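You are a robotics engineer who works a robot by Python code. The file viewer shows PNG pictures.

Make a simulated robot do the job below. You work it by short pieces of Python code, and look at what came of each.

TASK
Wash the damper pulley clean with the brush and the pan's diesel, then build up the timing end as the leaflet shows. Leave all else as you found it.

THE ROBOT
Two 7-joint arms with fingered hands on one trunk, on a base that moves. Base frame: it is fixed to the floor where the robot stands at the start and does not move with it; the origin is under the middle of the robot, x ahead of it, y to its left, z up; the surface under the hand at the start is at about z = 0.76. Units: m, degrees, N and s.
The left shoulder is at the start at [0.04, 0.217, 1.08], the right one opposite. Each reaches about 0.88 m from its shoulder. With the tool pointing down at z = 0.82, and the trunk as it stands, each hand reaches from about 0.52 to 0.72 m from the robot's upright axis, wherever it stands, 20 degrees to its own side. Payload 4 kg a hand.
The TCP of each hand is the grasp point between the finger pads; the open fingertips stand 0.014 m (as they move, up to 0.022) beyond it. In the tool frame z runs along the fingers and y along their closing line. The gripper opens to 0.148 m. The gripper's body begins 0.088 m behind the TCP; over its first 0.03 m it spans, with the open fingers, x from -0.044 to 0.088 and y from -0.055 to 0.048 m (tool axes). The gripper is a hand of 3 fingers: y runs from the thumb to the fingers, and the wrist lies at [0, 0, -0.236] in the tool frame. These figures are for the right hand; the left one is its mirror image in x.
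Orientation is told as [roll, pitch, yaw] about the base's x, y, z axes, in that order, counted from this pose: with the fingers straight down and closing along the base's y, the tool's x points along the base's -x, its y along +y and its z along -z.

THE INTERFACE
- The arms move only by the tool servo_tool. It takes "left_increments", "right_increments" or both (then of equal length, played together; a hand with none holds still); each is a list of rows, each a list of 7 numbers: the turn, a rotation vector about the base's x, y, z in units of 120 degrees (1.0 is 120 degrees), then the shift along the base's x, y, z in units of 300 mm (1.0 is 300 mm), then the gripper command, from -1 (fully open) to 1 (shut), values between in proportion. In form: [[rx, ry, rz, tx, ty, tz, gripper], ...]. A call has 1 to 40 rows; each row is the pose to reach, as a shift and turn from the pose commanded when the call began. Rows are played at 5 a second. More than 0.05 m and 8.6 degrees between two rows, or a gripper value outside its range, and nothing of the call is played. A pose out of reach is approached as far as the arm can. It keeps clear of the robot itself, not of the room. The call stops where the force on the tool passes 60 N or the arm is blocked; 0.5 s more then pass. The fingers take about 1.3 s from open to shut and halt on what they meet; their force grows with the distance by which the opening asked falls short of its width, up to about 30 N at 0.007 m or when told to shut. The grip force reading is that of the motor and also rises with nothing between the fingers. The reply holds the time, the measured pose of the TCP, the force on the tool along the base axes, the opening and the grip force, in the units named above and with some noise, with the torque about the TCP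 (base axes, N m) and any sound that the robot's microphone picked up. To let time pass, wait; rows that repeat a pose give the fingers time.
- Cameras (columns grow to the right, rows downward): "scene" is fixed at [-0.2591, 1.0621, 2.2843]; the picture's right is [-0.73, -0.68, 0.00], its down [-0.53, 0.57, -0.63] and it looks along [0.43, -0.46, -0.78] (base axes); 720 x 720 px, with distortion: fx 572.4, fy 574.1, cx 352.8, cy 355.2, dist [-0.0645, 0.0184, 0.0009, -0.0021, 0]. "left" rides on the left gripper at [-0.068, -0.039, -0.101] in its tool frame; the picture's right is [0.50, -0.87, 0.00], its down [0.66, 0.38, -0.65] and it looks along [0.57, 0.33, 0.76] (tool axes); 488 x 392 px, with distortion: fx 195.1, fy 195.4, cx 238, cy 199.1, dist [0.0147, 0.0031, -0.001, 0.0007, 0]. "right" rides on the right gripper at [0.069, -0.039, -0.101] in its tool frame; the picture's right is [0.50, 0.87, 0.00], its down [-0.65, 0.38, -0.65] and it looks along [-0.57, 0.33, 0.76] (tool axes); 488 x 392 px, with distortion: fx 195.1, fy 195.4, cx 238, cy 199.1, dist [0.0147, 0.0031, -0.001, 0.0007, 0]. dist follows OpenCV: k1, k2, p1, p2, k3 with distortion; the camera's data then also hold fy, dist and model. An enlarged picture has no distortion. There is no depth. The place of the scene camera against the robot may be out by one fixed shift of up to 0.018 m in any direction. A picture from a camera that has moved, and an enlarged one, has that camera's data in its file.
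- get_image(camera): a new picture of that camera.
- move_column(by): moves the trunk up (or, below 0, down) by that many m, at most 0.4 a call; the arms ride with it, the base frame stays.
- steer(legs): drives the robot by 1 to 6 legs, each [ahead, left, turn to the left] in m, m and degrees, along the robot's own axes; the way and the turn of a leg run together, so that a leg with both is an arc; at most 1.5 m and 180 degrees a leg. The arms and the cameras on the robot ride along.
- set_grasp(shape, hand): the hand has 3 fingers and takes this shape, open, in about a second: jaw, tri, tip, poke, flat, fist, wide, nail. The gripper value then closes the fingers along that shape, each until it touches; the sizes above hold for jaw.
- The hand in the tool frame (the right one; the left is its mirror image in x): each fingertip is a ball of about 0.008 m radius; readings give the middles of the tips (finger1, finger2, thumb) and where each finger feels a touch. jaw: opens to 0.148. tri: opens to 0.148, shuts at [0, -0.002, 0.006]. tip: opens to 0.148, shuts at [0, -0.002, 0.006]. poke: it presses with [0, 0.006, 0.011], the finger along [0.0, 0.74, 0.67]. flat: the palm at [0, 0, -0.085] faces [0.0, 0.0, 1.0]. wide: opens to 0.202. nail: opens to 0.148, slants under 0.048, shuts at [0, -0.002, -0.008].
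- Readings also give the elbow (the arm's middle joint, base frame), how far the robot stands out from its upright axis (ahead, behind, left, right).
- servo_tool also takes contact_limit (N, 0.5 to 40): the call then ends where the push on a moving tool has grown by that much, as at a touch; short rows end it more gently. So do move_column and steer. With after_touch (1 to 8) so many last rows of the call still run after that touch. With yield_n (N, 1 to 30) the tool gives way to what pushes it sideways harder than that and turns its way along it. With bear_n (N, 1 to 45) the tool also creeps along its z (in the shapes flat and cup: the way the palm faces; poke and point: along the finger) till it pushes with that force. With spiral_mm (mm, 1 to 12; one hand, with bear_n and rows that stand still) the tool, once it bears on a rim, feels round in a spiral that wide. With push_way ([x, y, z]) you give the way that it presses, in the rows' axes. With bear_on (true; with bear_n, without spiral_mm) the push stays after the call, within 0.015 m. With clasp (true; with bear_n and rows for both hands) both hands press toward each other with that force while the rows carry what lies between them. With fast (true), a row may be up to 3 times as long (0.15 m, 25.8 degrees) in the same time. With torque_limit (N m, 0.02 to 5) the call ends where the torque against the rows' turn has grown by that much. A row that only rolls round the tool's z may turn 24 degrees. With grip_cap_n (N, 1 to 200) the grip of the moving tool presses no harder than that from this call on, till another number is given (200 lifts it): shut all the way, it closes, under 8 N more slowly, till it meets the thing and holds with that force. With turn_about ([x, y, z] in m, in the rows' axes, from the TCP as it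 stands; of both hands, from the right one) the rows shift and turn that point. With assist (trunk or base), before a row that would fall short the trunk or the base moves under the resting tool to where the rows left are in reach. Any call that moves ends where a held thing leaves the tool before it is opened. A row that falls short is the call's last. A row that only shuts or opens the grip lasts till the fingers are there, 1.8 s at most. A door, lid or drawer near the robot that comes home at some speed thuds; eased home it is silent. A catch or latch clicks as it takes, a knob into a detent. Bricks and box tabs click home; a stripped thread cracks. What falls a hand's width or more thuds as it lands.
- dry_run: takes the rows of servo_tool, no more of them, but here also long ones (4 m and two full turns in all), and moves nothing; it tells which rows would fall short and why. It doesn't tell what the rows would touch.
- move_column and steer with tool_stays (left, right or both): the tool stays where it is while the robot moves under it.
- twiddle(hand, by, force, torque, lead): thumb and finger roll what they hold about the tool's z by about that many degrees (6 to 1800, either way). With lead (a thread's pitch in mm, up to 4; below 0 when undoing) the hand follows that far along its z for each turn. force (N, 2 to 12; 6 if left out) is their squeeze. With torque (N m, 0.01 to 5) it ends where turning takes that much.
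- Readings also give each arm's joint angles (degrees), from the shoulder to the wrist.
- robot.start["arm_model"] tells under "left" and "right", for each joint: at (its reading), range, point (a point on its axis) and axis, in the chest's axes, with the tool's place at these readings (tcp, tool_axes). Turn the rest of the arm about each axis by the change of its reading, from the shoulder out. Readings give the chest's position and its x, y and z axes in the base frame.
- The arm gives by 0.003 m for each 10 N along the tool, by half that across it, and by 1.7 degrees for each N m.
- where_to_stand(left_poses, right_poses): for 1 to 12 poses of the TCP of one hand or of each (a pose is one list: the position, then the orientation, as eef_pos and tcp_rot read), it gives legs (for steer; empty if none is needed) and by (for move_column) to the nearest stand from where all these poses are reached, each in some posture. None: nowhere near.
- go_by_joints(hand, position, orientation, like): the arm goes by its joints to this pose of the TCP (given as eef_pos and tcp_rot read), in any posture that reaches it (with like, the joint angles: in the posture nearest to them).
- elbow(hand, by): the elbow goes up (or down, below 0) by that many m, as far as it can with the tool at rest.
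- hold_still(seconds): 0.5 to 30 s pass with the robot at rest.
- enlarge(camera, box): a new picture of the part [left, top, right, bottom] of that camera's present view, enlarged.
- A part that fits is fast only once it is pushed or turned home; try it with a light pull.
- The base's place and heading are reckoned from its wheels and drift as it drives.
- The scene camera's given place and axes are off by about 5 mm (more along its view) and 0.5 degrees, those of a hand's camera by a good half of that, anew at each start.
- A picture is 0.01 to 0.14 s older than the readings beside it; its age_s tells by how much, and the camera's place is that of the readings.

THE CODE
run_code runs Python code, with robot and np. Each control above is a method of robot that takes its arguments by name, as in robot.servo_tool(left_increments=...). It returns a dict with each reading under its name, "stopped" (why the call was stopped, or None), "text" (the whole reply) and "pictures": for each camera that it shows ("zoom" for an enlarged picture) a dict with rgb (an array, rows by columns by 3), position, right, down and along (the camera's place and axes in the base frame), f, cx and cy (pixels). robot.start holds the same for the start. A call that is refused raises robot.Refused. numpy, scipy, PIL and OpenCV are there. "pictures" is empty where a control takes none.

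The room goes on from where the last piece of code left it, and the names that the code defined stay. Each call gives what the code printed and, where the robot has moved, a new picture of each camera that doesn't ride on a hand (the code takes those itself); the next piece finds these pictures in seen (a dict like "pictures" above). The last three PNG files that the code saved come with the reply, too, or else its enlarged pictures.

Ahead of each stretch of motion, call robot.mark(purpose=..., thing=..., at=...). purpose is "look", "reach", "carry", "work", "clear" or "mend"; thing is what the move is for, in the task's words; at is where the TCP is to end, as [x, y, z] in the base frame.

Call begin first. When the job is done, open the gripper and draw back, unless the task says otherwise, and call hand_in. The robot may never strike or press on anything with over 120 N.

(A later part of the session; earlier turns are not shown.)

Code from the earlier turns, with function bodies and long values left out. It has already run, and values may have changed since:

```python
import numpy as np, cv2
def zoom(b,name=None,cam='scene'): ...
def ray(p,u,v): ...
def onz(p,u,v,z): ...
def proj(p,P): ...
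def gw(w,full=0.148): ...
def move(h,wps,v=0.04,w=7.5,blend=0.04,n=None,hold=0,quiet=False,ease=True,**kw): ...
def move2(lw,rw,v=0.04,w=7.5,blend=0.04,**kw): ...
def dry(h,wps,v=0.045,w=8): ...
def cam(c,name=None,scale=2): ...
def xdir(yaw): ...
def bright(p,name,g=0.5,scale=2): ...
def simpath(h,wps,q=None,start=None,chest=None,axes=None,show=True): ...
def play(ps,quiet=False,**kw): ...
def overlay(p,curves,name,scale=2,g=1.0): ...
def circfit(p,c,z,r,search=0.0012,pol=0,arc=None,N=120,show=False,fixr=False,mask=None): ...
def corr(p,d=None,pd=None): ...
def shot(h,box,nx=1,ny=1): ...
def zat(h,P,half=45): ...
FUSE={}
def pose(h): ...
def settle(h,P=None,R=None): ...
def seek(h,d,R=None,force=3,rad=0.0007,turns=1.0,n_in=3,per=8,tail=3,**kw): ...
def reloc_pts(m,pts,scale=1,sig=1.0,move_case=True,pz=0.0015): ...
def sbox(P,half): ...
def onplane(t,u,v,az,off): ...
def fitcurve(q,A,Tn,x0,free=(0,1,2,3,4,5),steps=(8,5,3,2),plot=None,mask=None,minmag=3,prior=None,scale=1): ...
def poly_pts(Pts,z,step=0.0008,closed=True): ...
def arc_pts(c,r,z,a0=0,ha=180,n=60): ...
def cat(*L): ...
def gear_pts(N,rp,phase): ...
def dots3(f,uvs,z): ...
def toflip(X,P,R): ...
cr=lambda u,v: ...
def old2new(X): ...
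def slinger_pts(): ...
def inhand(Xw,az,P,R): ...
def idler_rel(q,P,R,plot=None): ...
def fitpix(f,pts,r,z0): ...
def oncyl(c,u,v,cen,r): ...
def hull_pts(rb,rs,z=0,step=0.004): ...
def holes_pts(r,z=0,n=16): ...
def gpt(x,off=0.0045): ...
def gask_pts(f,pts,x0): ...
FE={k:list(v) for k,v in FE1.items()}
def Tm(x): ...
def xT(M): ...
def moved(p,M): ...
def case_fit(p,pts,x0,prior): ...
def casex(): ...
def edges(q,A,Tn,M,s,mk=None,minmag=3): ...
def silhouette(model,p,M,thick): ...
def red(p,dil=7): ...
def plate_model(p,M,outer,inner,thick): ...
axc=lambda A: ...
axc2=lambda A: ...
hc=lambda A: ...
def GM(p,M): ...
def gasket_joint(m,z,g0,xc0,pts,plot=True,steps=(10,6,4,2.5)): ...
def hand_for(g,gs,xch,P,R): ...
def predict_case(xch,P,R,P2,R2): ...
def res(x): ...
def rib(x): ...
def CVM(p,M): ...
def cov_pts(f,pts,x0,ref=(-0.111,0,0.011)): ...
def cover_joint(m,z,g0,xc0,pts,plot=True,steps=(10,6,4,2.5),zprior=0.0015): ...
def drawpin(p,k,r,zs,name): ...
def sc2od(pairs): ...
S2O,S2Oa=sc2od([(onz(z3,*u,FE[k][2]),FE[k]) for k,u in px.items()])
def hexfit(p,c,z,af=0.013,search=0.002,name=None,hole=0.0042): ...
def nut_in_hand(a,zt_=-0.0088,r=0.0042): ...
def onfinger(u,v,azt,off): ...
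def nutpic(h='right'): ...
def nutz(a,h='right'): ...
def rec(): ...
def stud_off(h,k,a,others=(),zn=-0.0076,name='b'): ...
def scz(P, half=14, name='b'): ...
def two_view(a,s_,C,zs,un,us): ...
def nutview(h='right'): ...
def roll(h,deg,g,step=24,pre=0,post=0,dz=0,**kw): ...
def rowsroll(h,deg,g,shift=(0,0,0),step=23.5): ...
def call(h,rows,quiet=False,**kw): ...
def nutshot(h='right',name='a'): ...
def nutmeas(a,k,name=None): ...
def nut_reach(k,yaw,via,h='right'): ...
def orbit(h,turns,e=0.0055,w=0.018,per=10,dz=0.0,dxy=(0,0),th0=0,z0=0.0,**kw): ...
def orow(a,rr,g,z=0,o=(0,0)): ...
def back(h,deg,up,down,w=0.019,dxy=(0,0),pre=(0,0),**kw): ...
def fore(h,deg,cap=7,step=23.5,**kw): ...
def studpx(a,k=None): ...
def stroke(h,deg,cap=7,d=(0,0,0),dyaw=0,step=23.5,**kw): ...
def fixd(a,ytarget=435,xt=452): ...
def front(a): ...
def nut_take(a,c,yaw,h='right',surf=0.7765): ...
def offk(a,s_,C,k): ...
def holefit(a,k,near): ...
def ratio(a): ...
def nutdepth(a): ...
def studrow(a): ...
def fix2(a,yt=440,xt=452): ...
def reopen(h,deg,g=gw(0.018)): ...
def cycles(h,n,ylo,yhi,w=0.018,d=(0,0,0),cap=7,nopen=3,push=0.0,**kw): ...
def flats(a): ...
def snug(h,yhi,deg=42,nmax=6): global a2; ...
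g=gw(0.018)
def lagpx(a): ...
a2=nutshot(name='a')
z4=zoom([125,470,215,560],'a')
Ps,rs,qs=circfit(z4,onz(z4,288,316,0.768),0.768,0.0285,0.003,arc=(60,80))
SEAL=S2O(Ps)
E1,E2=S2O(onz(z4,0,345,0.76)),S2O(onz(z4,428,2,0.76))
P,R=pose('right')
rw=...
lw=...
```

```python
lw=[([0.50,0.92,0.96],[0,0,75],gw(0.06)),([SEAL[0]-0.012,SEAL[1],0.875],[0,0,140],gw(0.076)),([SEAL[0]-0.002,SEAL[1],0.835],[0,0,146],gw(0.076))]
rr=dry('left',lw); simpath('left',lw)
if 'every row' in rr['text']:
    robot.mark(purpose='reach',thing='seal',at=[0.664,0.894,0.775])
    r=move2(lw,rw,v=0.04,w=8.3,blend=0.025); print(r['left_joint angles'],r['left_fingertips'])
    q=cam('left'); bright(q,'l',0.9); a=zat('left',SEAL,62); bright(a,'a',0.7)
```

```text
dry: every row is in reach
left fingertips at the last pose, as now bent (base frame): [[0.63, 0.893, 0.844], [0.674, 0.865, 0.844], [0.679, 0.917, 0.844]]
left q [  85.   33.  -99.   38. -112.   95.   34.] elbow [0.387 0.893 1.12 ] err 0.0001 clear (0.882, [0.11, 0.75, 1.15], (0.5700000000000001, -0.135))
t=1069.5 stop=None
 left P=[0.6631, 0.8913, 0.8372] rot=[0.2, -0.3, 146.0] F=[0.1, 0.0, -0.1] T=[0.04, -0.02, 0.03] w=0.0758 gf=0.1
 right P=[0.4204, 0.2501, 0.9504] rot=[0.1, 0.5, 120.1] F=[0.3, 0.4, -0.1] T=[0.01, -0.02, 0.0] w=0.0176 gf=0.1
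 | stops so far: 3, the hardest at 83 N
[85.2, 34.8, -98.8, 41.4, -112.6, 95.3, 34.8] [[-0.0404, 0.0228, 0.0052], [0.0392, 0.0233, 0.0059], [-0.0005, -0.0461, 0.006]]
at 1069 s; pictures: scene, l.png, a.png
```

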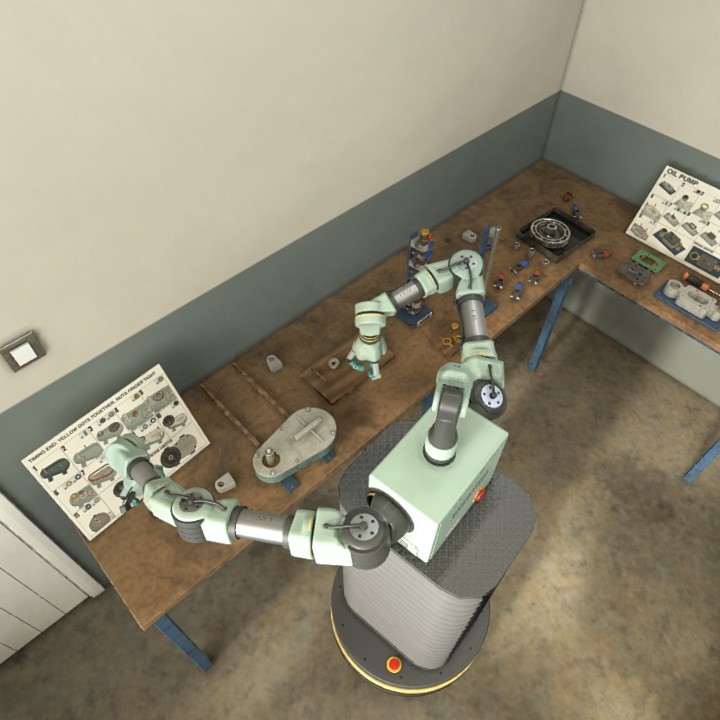

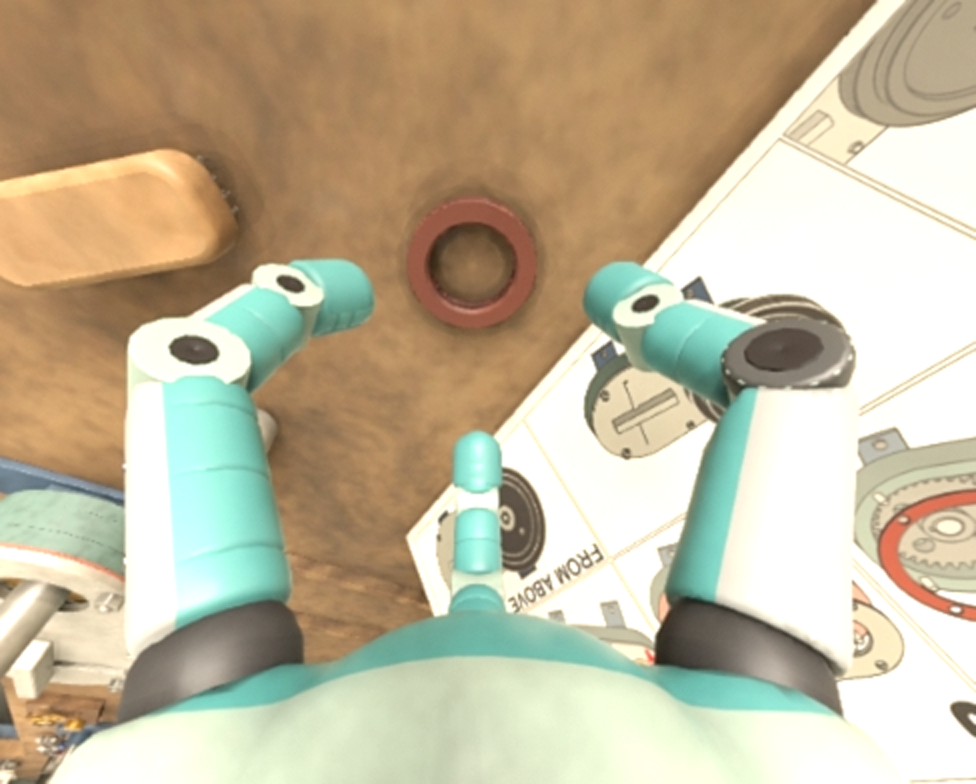

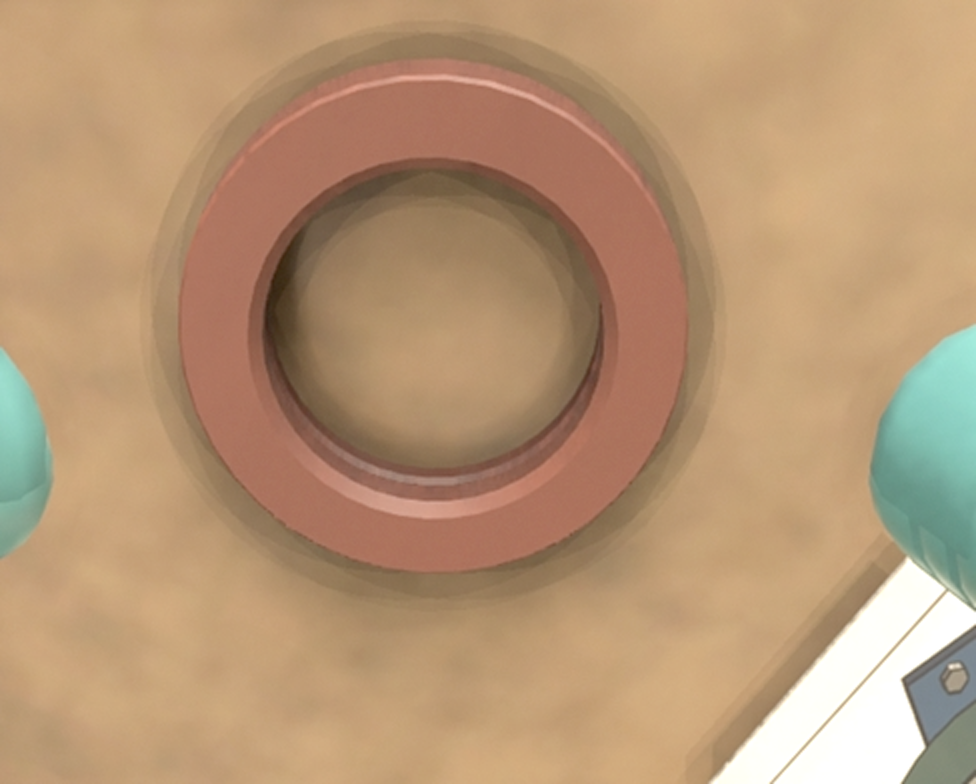

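```python
c=corr(a)
for z in (0.766,0.770):
    C1,r1,q1=circfit(c,SEAL,z,0.0285,0.004,arc=(296,110)); C2,r2,q2=circfit(c,C1,z,0.0207,0.0012,arc=(296,70)); print(z,C1.round(4),round(r1,5),q1,C2.round(4),round(r2,5),q2)
C1,r1,q1=circfit(c,SEAL,0.770,0.0285,0.004,arc=(296,110))
for nm,u,rr_ in [('outer top',(433,77),r1),('outer bottom',(433,58),r1),('far chamfer top',(436,519),None),('far chamfer low',(436,500),0.019),('lip',(436,485),0.019),('bottom',(436,468),0.019),('bottom wide',(436,468),0.0207)]:
    o,d=ray(c,u[0]/2,u[1]/2)
    if rr_ is None: print(nm,np.linalg.norm((onz(c,u[0]/2,u[1]/2,0.770)-C1)[:2])); continue
    A=d[:2]@d[:2]; B=(o[:2]-C1[:2])@d[:2]; CC=np.sum((o[:2]-C1[:2])**2)-rr_**2; t=(-B+(-1 if 'outer' in nm else 1)*np.sqrt(B*B-A*CC))/A; print(nm,round((o+t*d)[2],4))
print('bore',np.linalg.norm(onz(c,265/2,325/2,0.768)-onz(c,602/2,325/2,0.768))/2)
dry('left',[([C1[0],C1[1],0.772],[0,0,146],gw(0.07))]); simpath('left',[([C1[0],C1[1],0.772],[0,0,146],gw(0.07))])
```

```text
0.766 [0.6568 0.8919 0.766 ] 0.02967 0.84 [0.6565 0.8926 0.766 ] 0.02013 1.0
0.77 [0.6561 0.8935 0.77  ] 0.02904 0.81 [0.6561 0.8934 0.77  ] 0.02133 0.85
outer top 0.7693
outer bottom 0.7618
far chamfer top 0.021679107353777198
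far chamfer low 0.7701
lip 0.7662
bottom 0.7616
bottom wide 0.7582
bore 0.019519504454652174
dry: every row is in reach
left fingertips at the last pose, as now bent (base frame): [[0.608, 0.897, 0.765], [0.674, 0.853, 0.765], [0.68, 0.932, 0.765]]
left q [  78.   31.  -96.   33. -111.   88.   33.] elbow [0.387 0.878 1.081] err 0.0001 clear (0.877, [0.11, 0.74, 1.15], (0.5700000000000001, -0.135))
at 1069 s; pictures: scene
```

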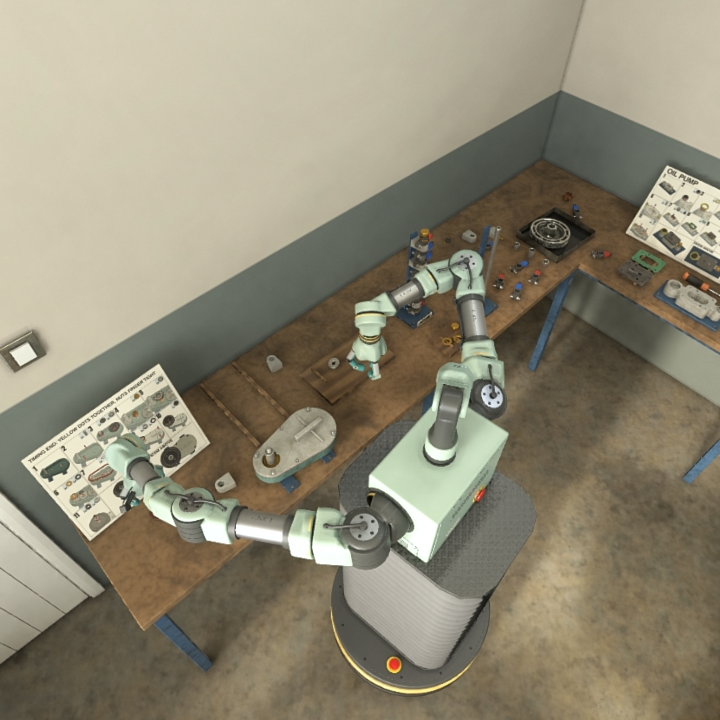

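```python
C1,r1,q1=circfit(c,SEAL,0.7715,0.0285,0.004,arc=(296,110)); print(C1,r1)
settle('left',*a['tcp']); gs=gw(0.069)
r=move('left',[([C1[0],C1[1],0.80],[0,0,146],gs),([C1[0],C1[1],0.7785],[0,0,146],gs)],v=0.02,quiet=True)
r=play({'left':[(pose('left')[0]+[0,0,-0.002*k],pose('left')[1],gs) for k in (1,2,3,4)]},contact_limit=2.5); print(r.get('left_touch'),r['left_fingertips'])
a2=shot('left',[238-85,199.1-80,238+85,199.1+56]); bright(a2,'a',0.7); c2=corr(a2); P=a2['tcp'][0]
for dz in (0.002,0.004,0.006): print(dz,circfit(c2,C1,P[2]-dz,0.0285,0.003,arc=(296,150)),P)
```

```text
[0.65586109 0.89407397 0.7715    ] 0.028750192617286927
t=1072.3 stop=stopped in row 4 (left hand): the force on the tool changed by as much as was asked; the commanded pose now lies on the row's line, as far along as the tool got
 left P=[0.6561, 0.894, 0.7727] rot=[0.0, 0.2, 146.0] F=[-0.5, -0.5, 0.6] T=[0.0, 0.02, 0.03] w=0.0693 gf=0.0
 | stops so far: 3, the hardest at 83 N
None [[-0.0368, 0.0204, 0.0043], [0.037, 0.021, 0.0035], [-0.0003, -0.0419, 0.0043]]
0.002 (array([0.65681338, 0.89664162, 0.77250264]), np.float64(0.02885177657030808), 0.65) [0.65653624 0.89586916 0.77450264]
0.004 (array([0.65762207, 0.89520283, 0.77050264]), np.float64(0.029248741325168637), 0.6) [0.65653624 0.89586916 0.77450264]
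0.006 (array([0.65829472, 0.89391627, 0.76850264]), np.float64(0.02979599325136684), 0.59) [0.65653624 0.89586916 0.77450264]
at 1072 s; pictures: scene, a.png
```

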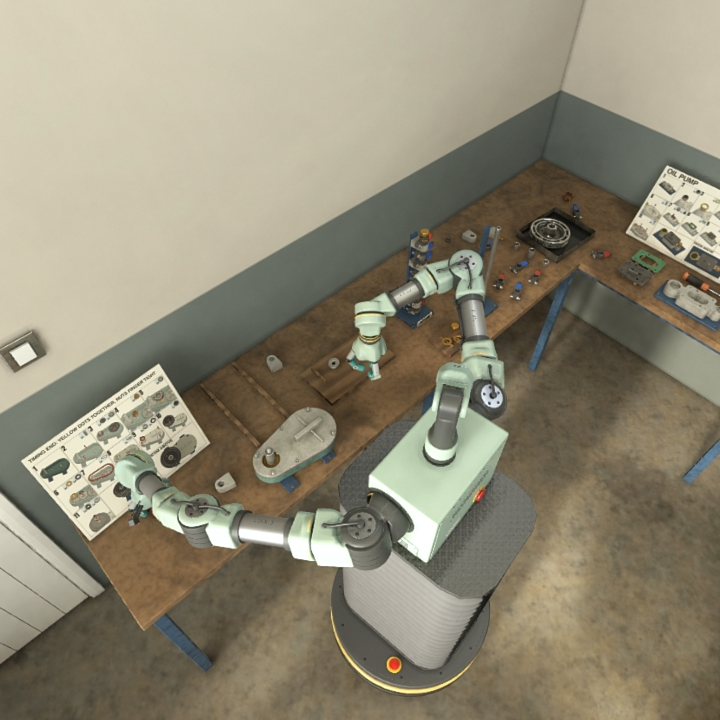

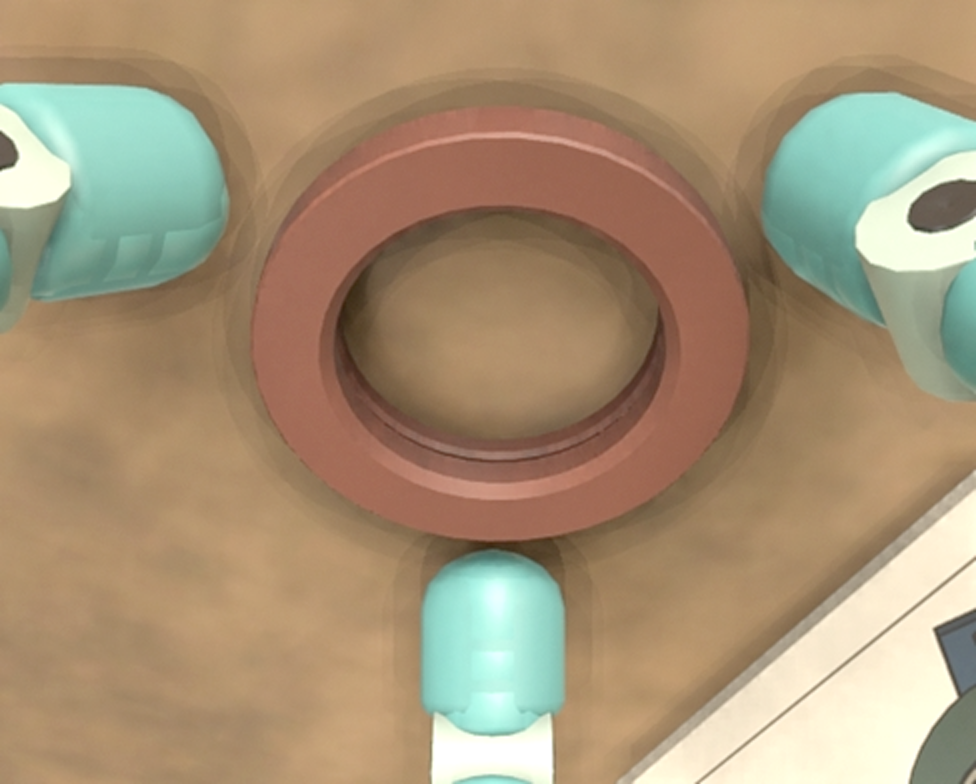

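```python
g1=gw(0.062)
r=call('left',[[0,0,0,0,0,0,g1]]*5,bear_n=3); print(r['left_fingertips'])
r=call('left',[[0,0,0,0,0,0,1.0]]*2,grip_cap_n=4); print(r['left_fingertips'])
robot.mark(purpose='carry',thing='seal',at=[0.493,0.605,0.84])
r=call('left',[[0,0,0,0,0,z/0.3,1.0] for z in (0.005,0.012,0.02)]); print(r['left_fingertips'])
a2=shot('left',[238-85,199.1-80,238+85,199.1+56]); bright(a2,'a',0.7); c2=corr(a2); P=a2['tcp'][0]
for dz in (-0.004,-0.002,0,0.002): print(dz,circfit(c2,P,P[2]-dz,0.0285,0.003,arc=(296,150)),P)
```

```text
t=1074.4 stop=None
 left P=[0.6562, 0.8959, 0.7713] rot=[-0.1, 0.3, 146.0] F=[-0.5, 0.1, 3.9] T=[-0.02, 0.02, 0.01] w=0.0640 gf=8.4
 | left_mean force: [-0.62, 0.24, 3.76]
 | left_touch: [[-0.0235, 0.0137, 0.0008], [0.0246, 0.0144, 0.0008], [0.0001, -0.0304, 0.0023]]
 | stops so far: 3, the hardest at 83 N
[[-0.0303, 0.0162, 0.0016], [0.0305, 0.0171, 0.0004], [-0.0004, -0.0359, 0.0018]]
t=1075.5 stop=None
 left P=[0.6556, 0.8956, 0.7711] rot=[0.0, 0.2, 146.0] F=[0.5, -0.3, -0.6] T=[0.02, 0.02, -0.01] w=0.0632 gf=4.0
 | left_mean force: [-0.8, 0.57, 2.59]
 | left_touch: [[-0.0242, 0.0142, 0.0015], [0.0254, 0.0143, 0.0014], [0.0003, -0.03, 0.0013]]
 | stops so far: 3, the hardest at 83 N
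[[-0.0303, 0.0162, 0.0016], [0.0299, 0.0177, 0.0005], [-0.0005, -0.0371, 0.0014]]
t=1076.5 stop=None
 left P=[0.6551, 0.8954, 0.791] rot=[0.0, 0.3, 146.0] F=[0.2, 0.4, -0.3] T=[0.0, 0.02, -0.01] w=0.0603 gf=3.4
 | left_touch: [[-0.0238, 0.0155, -0.0011], [0.0248, 0.0129, -0.0015], [-0.0002, -0.0299, -0.0003]]
 | stops so far: 3, the hardest at 83 N
[[-0.0302, 0.0172, -0.001], [0.0298, 0.0183, -0.0002], [-0.0004, -0.0361, -0.0002]]
-0.004 (array([0.65519679, 0.89727462, 0.79576045]), np.float64(0.02824875921881881), 0.6) [0.65543326 0.89518393 0.79176045]
-0.002 (array([0.65588714, 0.89590914, 0.79376045]), np.float64(0.028810162944330545), 0.62) [0.65543326 0.89518393 0.79176045]
0 (array([0.6565842 , 0.89455457, 0.79176045]), np.float64(0.029376129990412194), 0.63) [0.65543326 0.89518393 0.79176045]
0.002 (array([0.65729106, 0.89317591, 0.78976045]), np.float64(0.029937830388289104), 0.58) [0.65543326 0.89518393 0.79176045]
at 1076 s; pictures: scene, a.png
```

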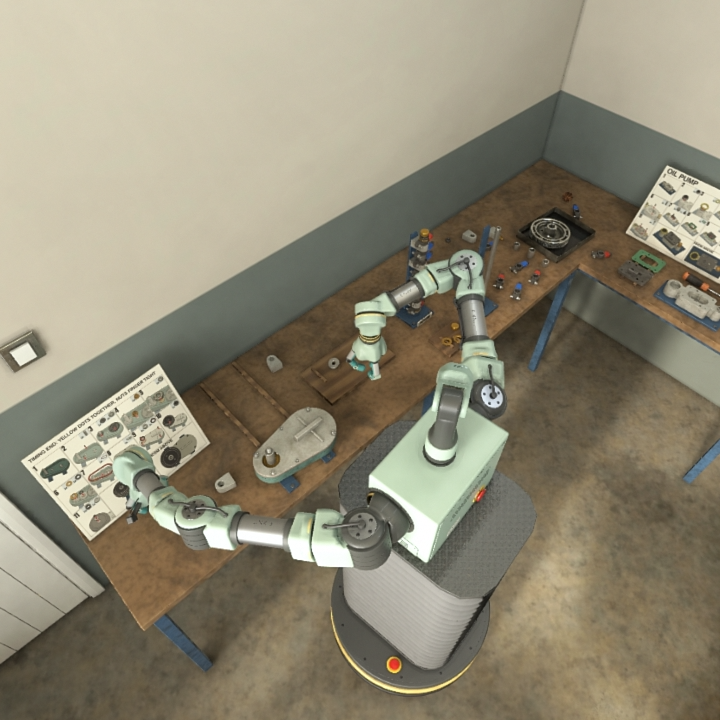

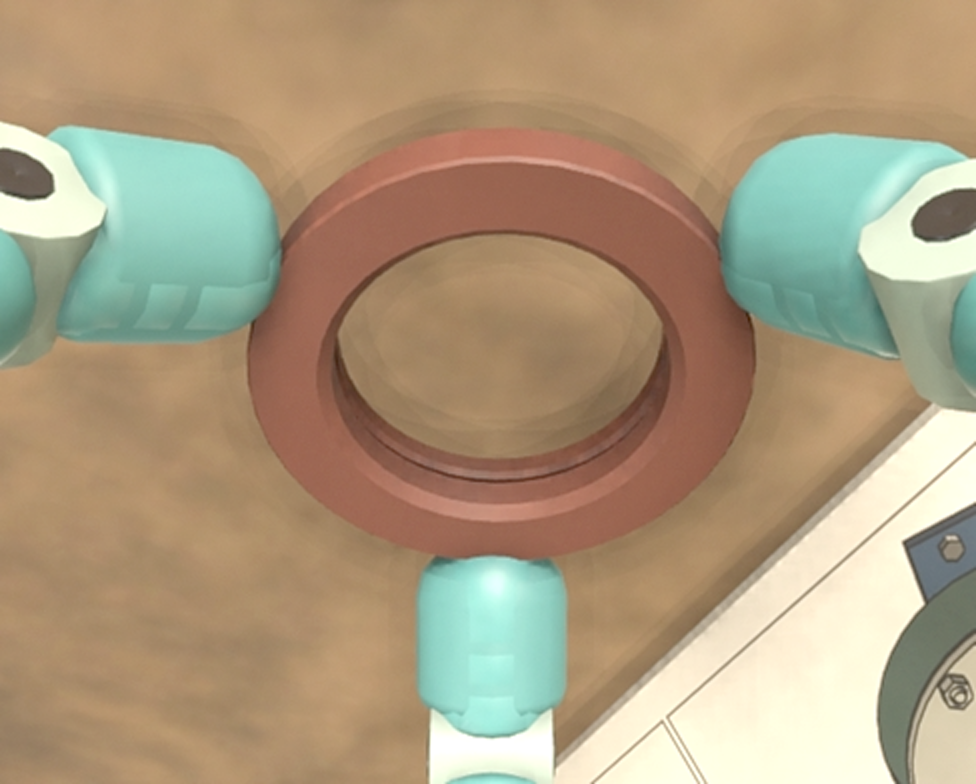

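```python
K=np.array(FE['crk'][:3]); P,R=pose('left'); yaw=172
wp=[(P+[-0.012,-0.005,0.05],[0,0,148],1.0),([0.56,0.72,0.935],[0,0,163],1.0),([K[0],K[1]+0.01,0.932],[0,0,yaw],1.0),([K[0],K[1],0.920],[0,0,yaw],1.0)]
rr=dry('left',wp)
if 'every row' in rr['text']:
    r=move('left',wp,v=0.04,blend=0.03); print(r['left_joint angles'])
    a2=shot('left',[238-105,199.1-110,238+105,199.1+58]); c2=corr(a2); P=a2['tcp'][0]
    Cs,rs,qs=circfit(c2,P,P[2]+0.0023,0.0287,0.003,arc=(yaw+150,150)); Ck,rk,qk=circfit(c2,K,0.901,0.005,0.004); print(Cs,rs,qs,Ck,rk,qk)
    overlay(c2,[[Cs+rs*xdir(t) for t in range(0,360,4)],[Ck+rk*xdir(t) for t in range(0,360,10)]],'a'); zs=scz(K,18,'b')
```

```text
dry: every row is in reach
left fingertips at the last pose, as now bent (base frame): [[0.461, 0.592, 0.921], [0.52, 0.584, 0.92], [0.498, 0.641, 0.92]]
t=1080.2 stop=None
 left P=[0.4927, 0.6037, 0.9196] rot=[-0.2, 0.1, 172.2] F=[-0.4, -0.3, -0.6] T=[0.0, 0.0, -0.01] w=0.0597 gf=3.9
 | left_touch: [[-0.0245, 0.0147, -0.0012], [0.0251, 0.0136, -0.0007], [0.0004, -0.03, 0.0001]]
 | stops so far: 3, the hardest at 83 N
[90.4, 29.8, -89.8, 106.2, -125.4, 109.9, 124.2]
[0.49231496 0.60355172 0.92325897] 0.0288073903008748 0.6 [0.49161381 0.60454917 0.901     ] 0.005723173164967683 0.38
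at 1080 s; pictures: scene, a.png, b.png
```

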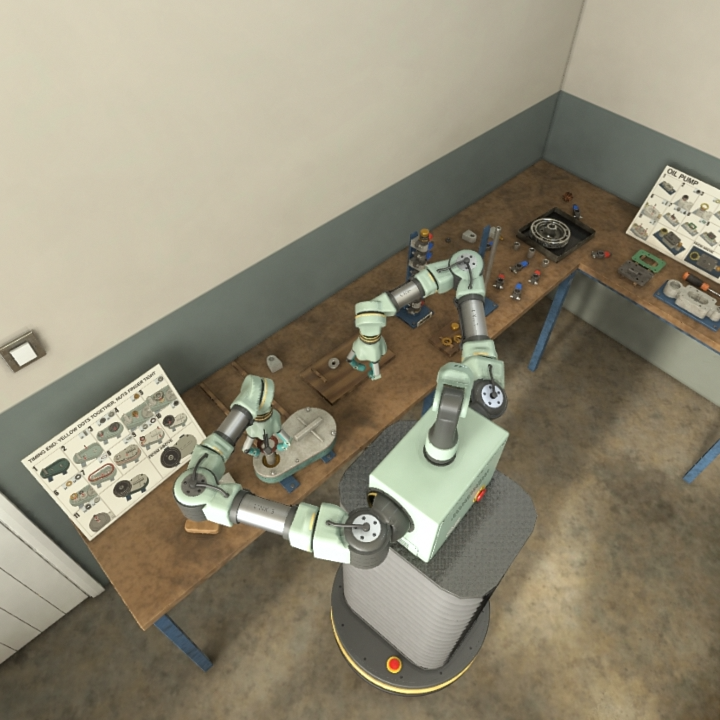

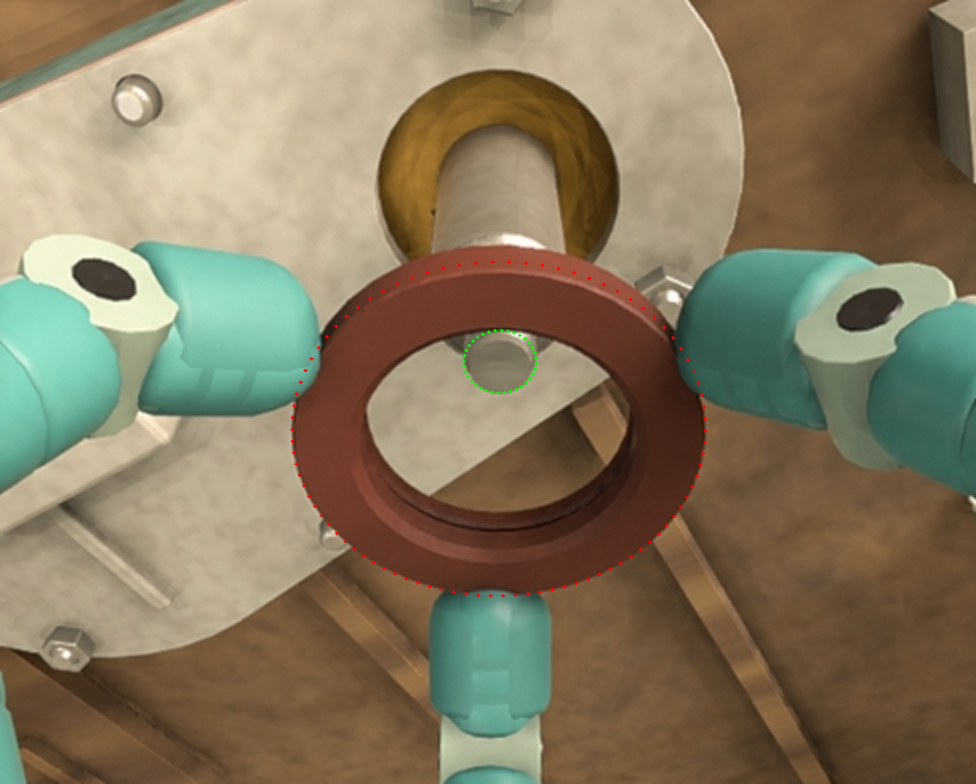

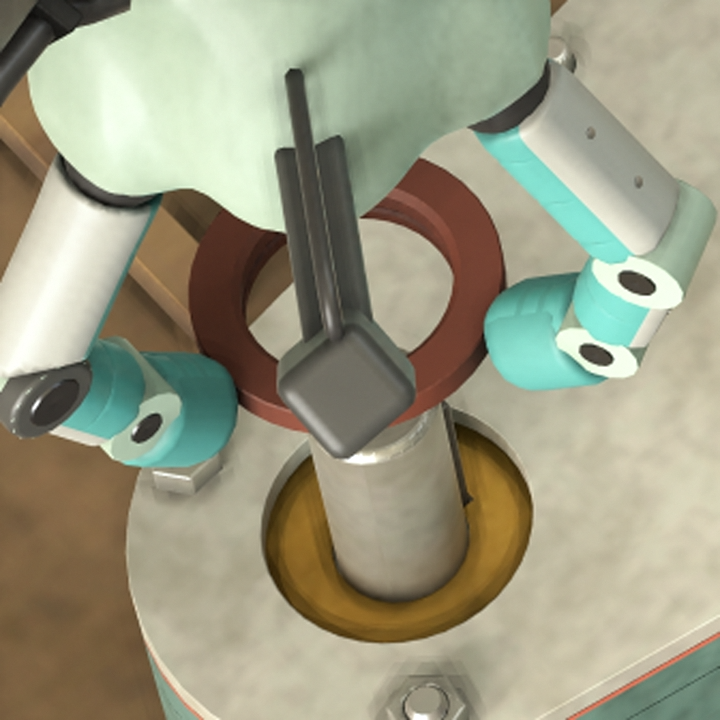

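```python
settle('left',*a2['tcp']); P=a2['tcp'][0]; d=Ck-Cs
r=move('left',[([P[0]+d[0]*0.7,P[1]+d[1],0.90],[0,0,yaw],1.0),([P[0]+d[0]*0.7,P[1]+d[1],0.849],[0,0,yaw],1.0)],v=0.016,contact_limit=5)
a2=shot('left',[238-105,199.1-110,238+105,199.1+58]); c2=corr(a2); P=a2['tcp'][0]; bright(a2,'a',0.8); zs=scz([K[0],K[1],0.84],14,'b'); print(P)
```

```text
t=1083.8 stop=None
 left P=[0.4948, 0.6069, 0.848] rot=[0.0, 0.3, 172.2] F=[-0.4, 0.9, 0.3] T=[0.0, -0.05, -0.06] w=0.0596 gf=4.1
 | left_touch: [[-0.0242, 0.0152, -0.0009], [0.0248, 0.0137, -0.0016], [0.0005, -0.0304, -0.0007]]
 | stops so far: 3, the hardest at 83 N
[0.49396453 0.60656956 0.84736251]
at 1084 s; pictures: scene, a.png, b.png
```

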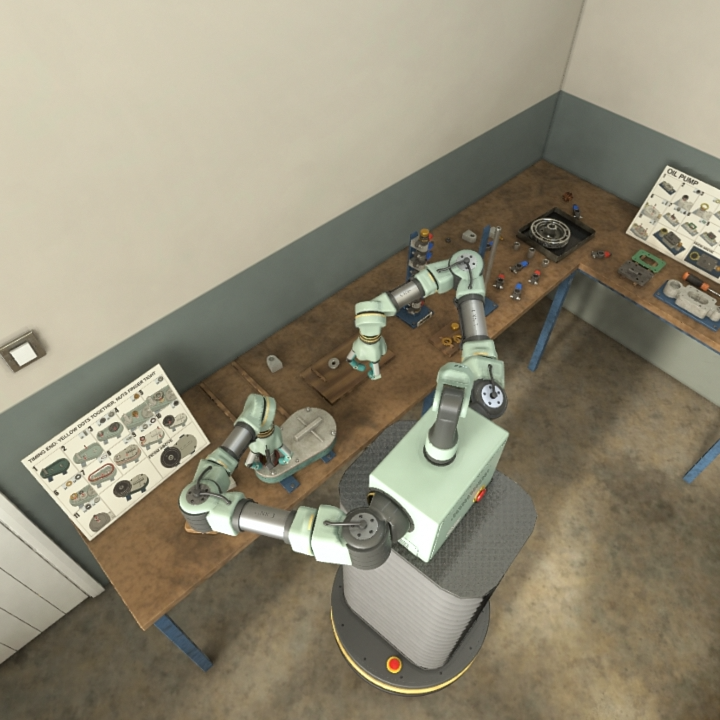

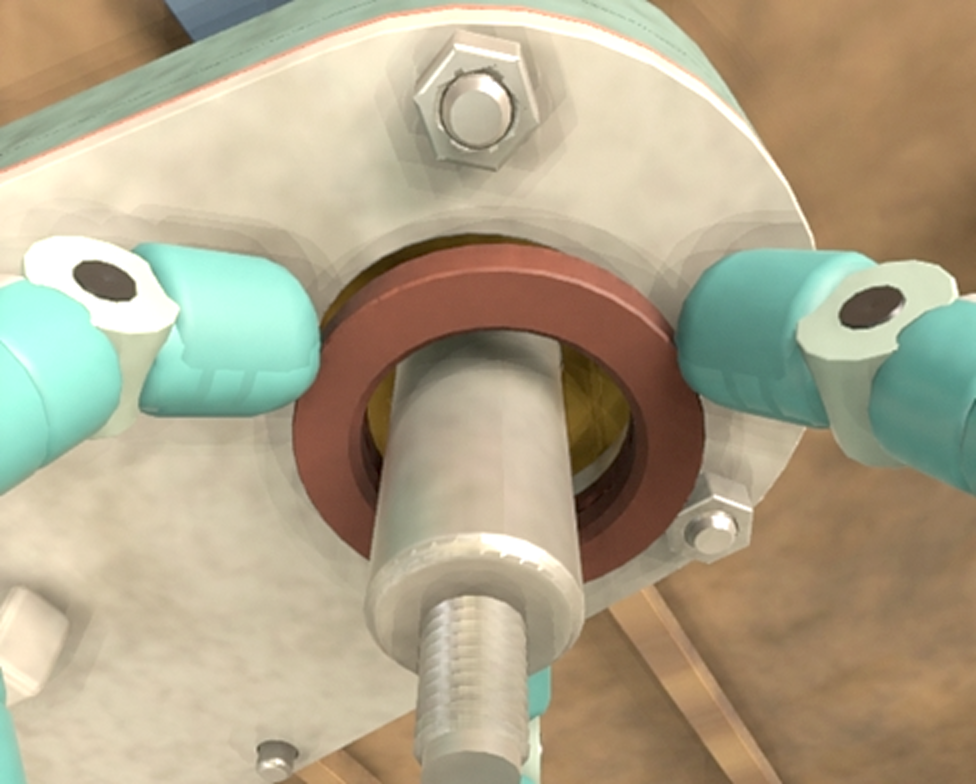

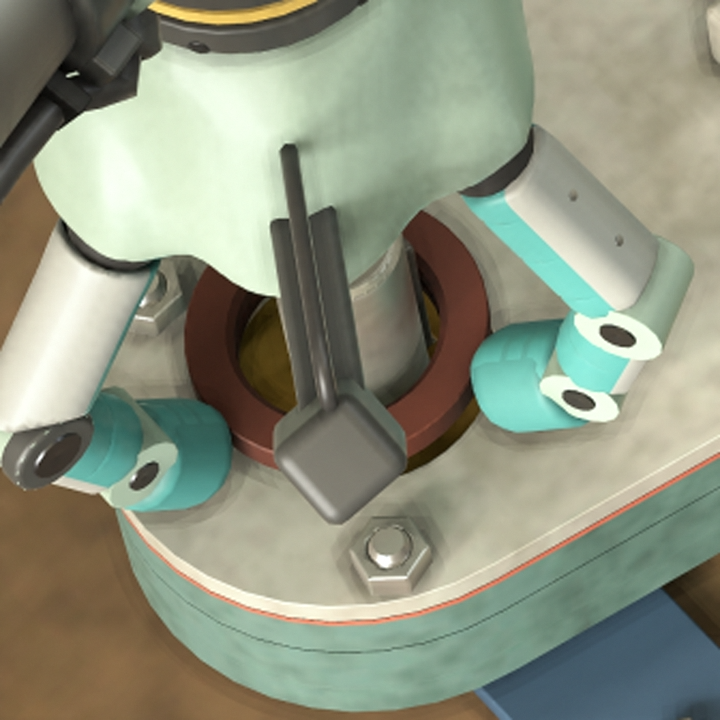

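```python
FE0=copy.deepcopy(FE) if 'copy' in globals() else {k:list(v) for k,v in FE.items()}
pts={}
for k,u in {'sNS':(479,115),'sFS':(712,537),'dF':(275,765)}.items():
    z=zat('left',onz(c2,u[0]/2,u[1]/2,FE[k][2]),20); cz=corr(z); g0=onz(c2,u[0]/2,u[1]/2,FE[k][2]); s_,r_,q_=circfit(cz,g0,FE[k][2],FE[k][3],0.0008); print(k,((s_-FE[k][:3])*1e3).round(2),round(r_,5),q_)
    X=np.array(cz['position'])+(s_-cz['position']); T=corr(a2); 
    # same pixel in the wide picture, through the tool frame
    Pz,Rz=z['tcp']; Pa,Ra=a2['tcp']; pts[k]=np.ravel(proj(T,(Pa+Ra@(Rz.T@(s_-Pz)))[None]))
cc=reloc_pts(a2,pts,move_case=False,sig=0.3)
P=pose('left')[0]; Cs,rs,qs=circfit(cc,P,P[2]+0.002,0.0287,0.002,arc=(yaw+150,150)); Ci,ri,qi=circfit(cc,Cs,Cs[2],0.0212,0.001); Ch,rh,qh=circfit(cc,K,0.8345,0.0256,0.001,arc=(yaw-60,45),fixr=True)
print(P,Cs,rs,qs,Ci,ri,qi,'hole',Ch,qh)
overlay(cc,[[Cs+rs*xdir(t) for t in range(0,360,4)],[Ci+ri*xdir(t) for t in range(0,360,4)],[np.r_[K[:2],0.8345]+0.0256*xdir(t) for t in range(0,360,4)],[np.r_[K[:2],0.881]+0.0127*xdir(t) for t in range(0,360,6)]],'a')
```

```text
sNS [ 0.08 -0.02  0.  ] 0.00336 0.62
sFS [-0.21 -0.27  0.  ] 0.00298 0.93
dF [-0.28  1.08  0.  ] 0.00279 0.43
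shift mm [ 0.35 -0.25  0.82] deg [ 0.03 -0.11  0.19] res px {'sNS': [-0.1, 0.3], 'sFS': [0.6, -0.5], 'dF': [-0.6, 0.0]}
[0.49362381 0.60682455 0.84818727] [0.49428451 0.60717182 0.85018727] 0.02895723136268795 0.58 [0.49452882 0.60685575 0.85018727] 0.02119289362809823 0.75 hole [0.49221155 0.60539814 0.8345    ] 0.57
at 1084 s; pictures: a.png
```

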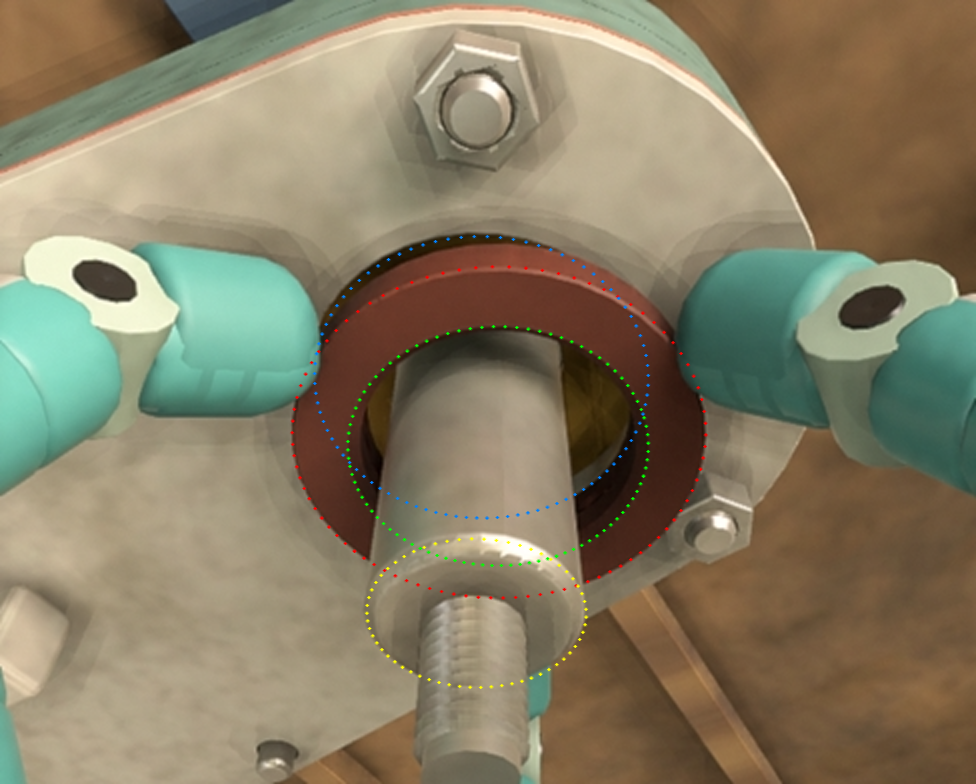

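```python
r=call('left',[[0,0,0,-0.0020/0.3,-0.0017/0.3,-0.001/0.3,1.0],[0,0,0,-0.0020/0.3,-0.0017/0.3,-0.002/0.3,1.0]])
def seal_off(name='a'):
    a2=shot('left',[238-105,199.1-110,238+105,199.1+58]); T=corr(a2); pts={}
    for k in ('sNS','sFS'):
        z=zat('left',np.array(FE[k][:3]),20); cz=corr(z); best=None
        for dx in (-0.0012,0,0.0012):
            for dy in (-0.0012,0,0.0012):
                try: s_,r_,q_=circfit(cz,np.array(FE[k][:3])+[dx,dy,0],FE[k][2],0.003,0.0007)
                except Exception: continue
                if abs(r_-0.003)<0.00015 and (best is None or q_>best[2]): best=(s_,r_,q_)
        Pz,Rz=z['tcp']; Pa,Ra=a2['tcp']; pts[k]=np.ravel(proj(T,(Pa+Ra@(Rz.T@(best[0]-Pz)))[None]))
    cc=reloc_pts(a2,pts,move_case=False,sig=0.3); P=pose('left')[0]; return a2,cc,P
a2,cc,P=seal_off(); Cs,rs,qs=circfit(cc,P,P[2]+0.002,0.0287,0.002,arc=(yaw+150,150)); Ci,ri,qi=circfit(cc,Cs,Cs[2],0.0212,0.001); print(P,Cs,rs,qs,Ci,ri,qi)
overlay(cc,[[Cs+rs*xdir(t) for t in range(0,360,4)],[Ci+ri*xdir(t) for t in range(0,360,4)],[np.r_[K[:2],0.881]+0.0127*xdir(t) for t in range(0,360,6)]],'a')
```

```text
t=1084.8 stop=None
 left P=[0.492, 0.6036, 0.8461] rot=[0.0, 0.3, 172.2] F=[0.3, -0.6, 0.7] T=[-0.04, -0.01, 0.05] w=0.0580 gf=4.4
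 | left_touch: [[-0.0234, 0.0143, -0.0014], [0.0254, 0.0143, -0.0021], [-0.0003, -0.0292, -0.0022]]
 | stops so far: 3, the hardest at 83 N
Traceback (most recent call last):
  File "code386", line 14, in <module>
    a2,cc,P=seal_off(); Cs,rs,qs=circfit(cc,P,P[2]+0.002,0.0287,0.002,arc=(yaw+150,150)); Ci,ri,qi=circfit(cc,Cs,Cs[2],0.0212,0.001); print(P,Cs,rs,qs,Ci,ri,qi)
            ~~~~~~~~^^
  File "code386", line 12, in seal_off
    Pz,Rz=z['tcp']; Pa,Ra=a2['tcp']; pts[k]=np.ravel(proj(T,(Pa+Ra@(Rz.T@(best[0]-Pz)))[None]))
                                                                          ~~~~^^^
TypeError: 'NoneType' object is not subscriptable
at 1085 s; pictures: scene, 2030_zoom.png, 2032_zoom.png
```

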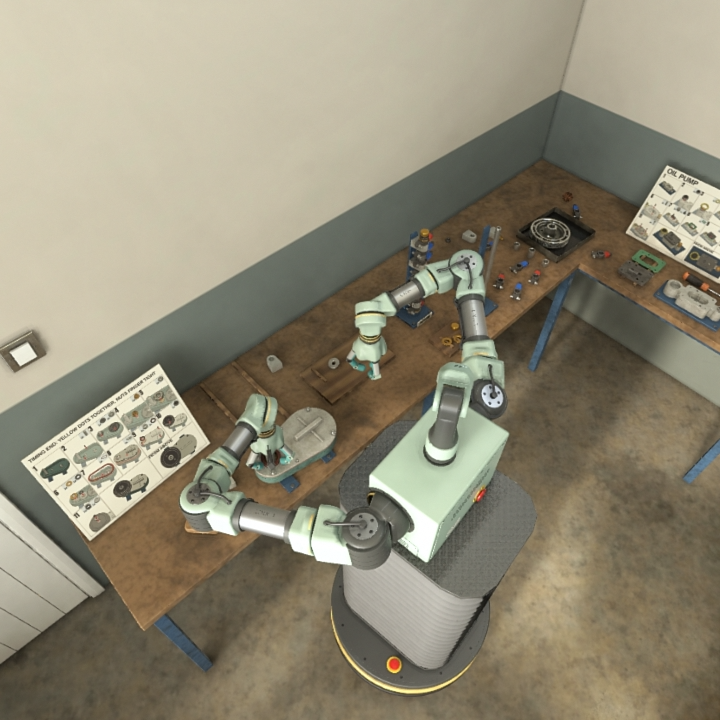

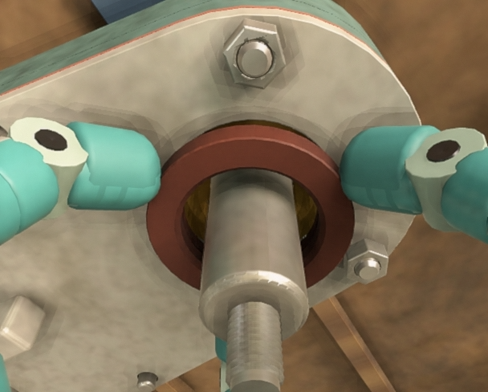

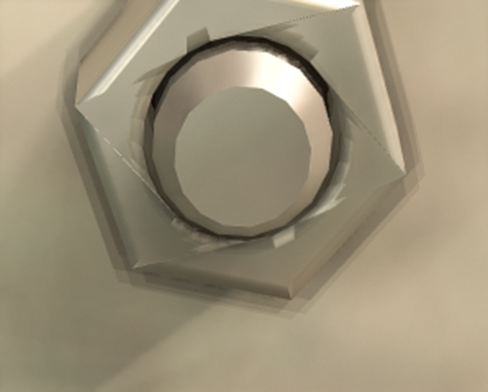

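```python
a2=shot('left',[238-105,199.1-110,238+105,199.1+58]); T=corr(a2); pts={}
for k,u in {'sNS':(254,60),'sFS':(370,269)}.items():
    g0=onz(T,*u,FE[k][2]); z=zat('left',g0,20); cz=corr(z); s_,r_,q_=circfit(cz,g0,FE[k][2],0.003,0.0006); print(k,((s_-FE[k][:3])*1e3).round(2),round(r_,5),q_)
    Pz,Rz=z['tcp']; Pa,Ra=a2['tcp']; pts[k]=np.ravel(proj(T,(Pa+Ra@(Rz.T@(s_-Pz)))[None]))
cc=reloc_pts(a2,pts,move_case=False,sig=0.3); P=pose('left')[0]
Cs,rs,qs=circfit(cc,P,P[2]+0.002,0.0287,0.002,arc=(yaw+150,150)); Ci,ri,qi=circfit(cc,Cs,Cs[2],0.0212,0.001); print(P,Cs,rs,qs,Ci,ri,qi)
overlay(cc,[[Cs+rs*xdir(t) for t in range(0,360,4)],[Ci+ri*xdir(t) for t in range(0,360,4)],[np.r_[K[:2],0.881]+0.0127*xdir(t) for t in range(0,360,6)],[np.r_[K[:2],0.8345]+0.0256*xdir(t) for t in range(0,360,4)]],'a')
```

```text
sNS [-0.25 -0.59  0.  ] 0.00297 0.75
sFS [-1.64  0.75  0.  ] 0.00319 0.39
shift mm [ 0.37 -0.44  2.03] deg [ 0.71 -0.   -0.11] res px {'sNS': [0.2, -0.1], 'sFS': [-0.3, 0.2]}
[0.49055518 0.60415236 0.84864264] [0.49237417 0.60404024 0.85064264] 0.029389172136267953 0.34 [0.49254488 0.60362682 0.85064264] 0.021476770774814465 0.67
at 1085 s; pictures: a.png
```

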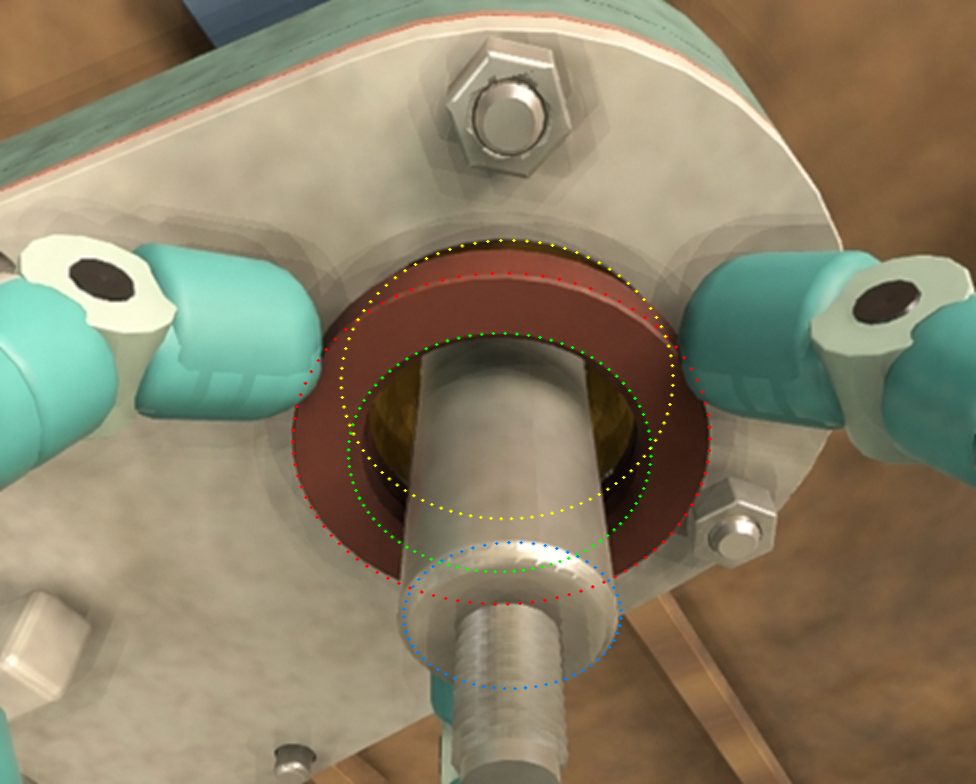

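```python
FUSE.pop('left',None)
r=seek('left',np.array([0.0009,0.0008]),force=4,rad=0.0005,turns=1.0,n_in=3,tail=3); print(r['left_fingertips'])
a2=shot('left',[238-105,199.1-110,238+105,199.1+58]); bright(a2,'a',0.8); zs=scz([K[0],K[1],0.84],14,'b')
```

```text
t=1087.8 stop=None
 left P=[0.4931, 0.6056, 0.8405] rot=[0.0, 0.2, 172.2] F=[-1.1, 0.5, 3.3] T=[0.06, 0.02, 0.02] w=0.0504 gf=4.2
 | left_mean force: [-0.47, 0.84, 3.31]
 | left_touch: [[-0.0246, 0.0146, -0.0002], [0.0264, 0.012, 0.0009], [-0.0002, -0.0287, 0.0003]]
 | heard: snap
 | stops so far: 3, the hardest at 83 N
[[-0.0294, 0.0167, -0.0068], [0.0294, 0.0167, -0.0071], [0.0, -0.0332, -0.0069]]
at 1088 s; pictures: scene, a.png, b.png
```

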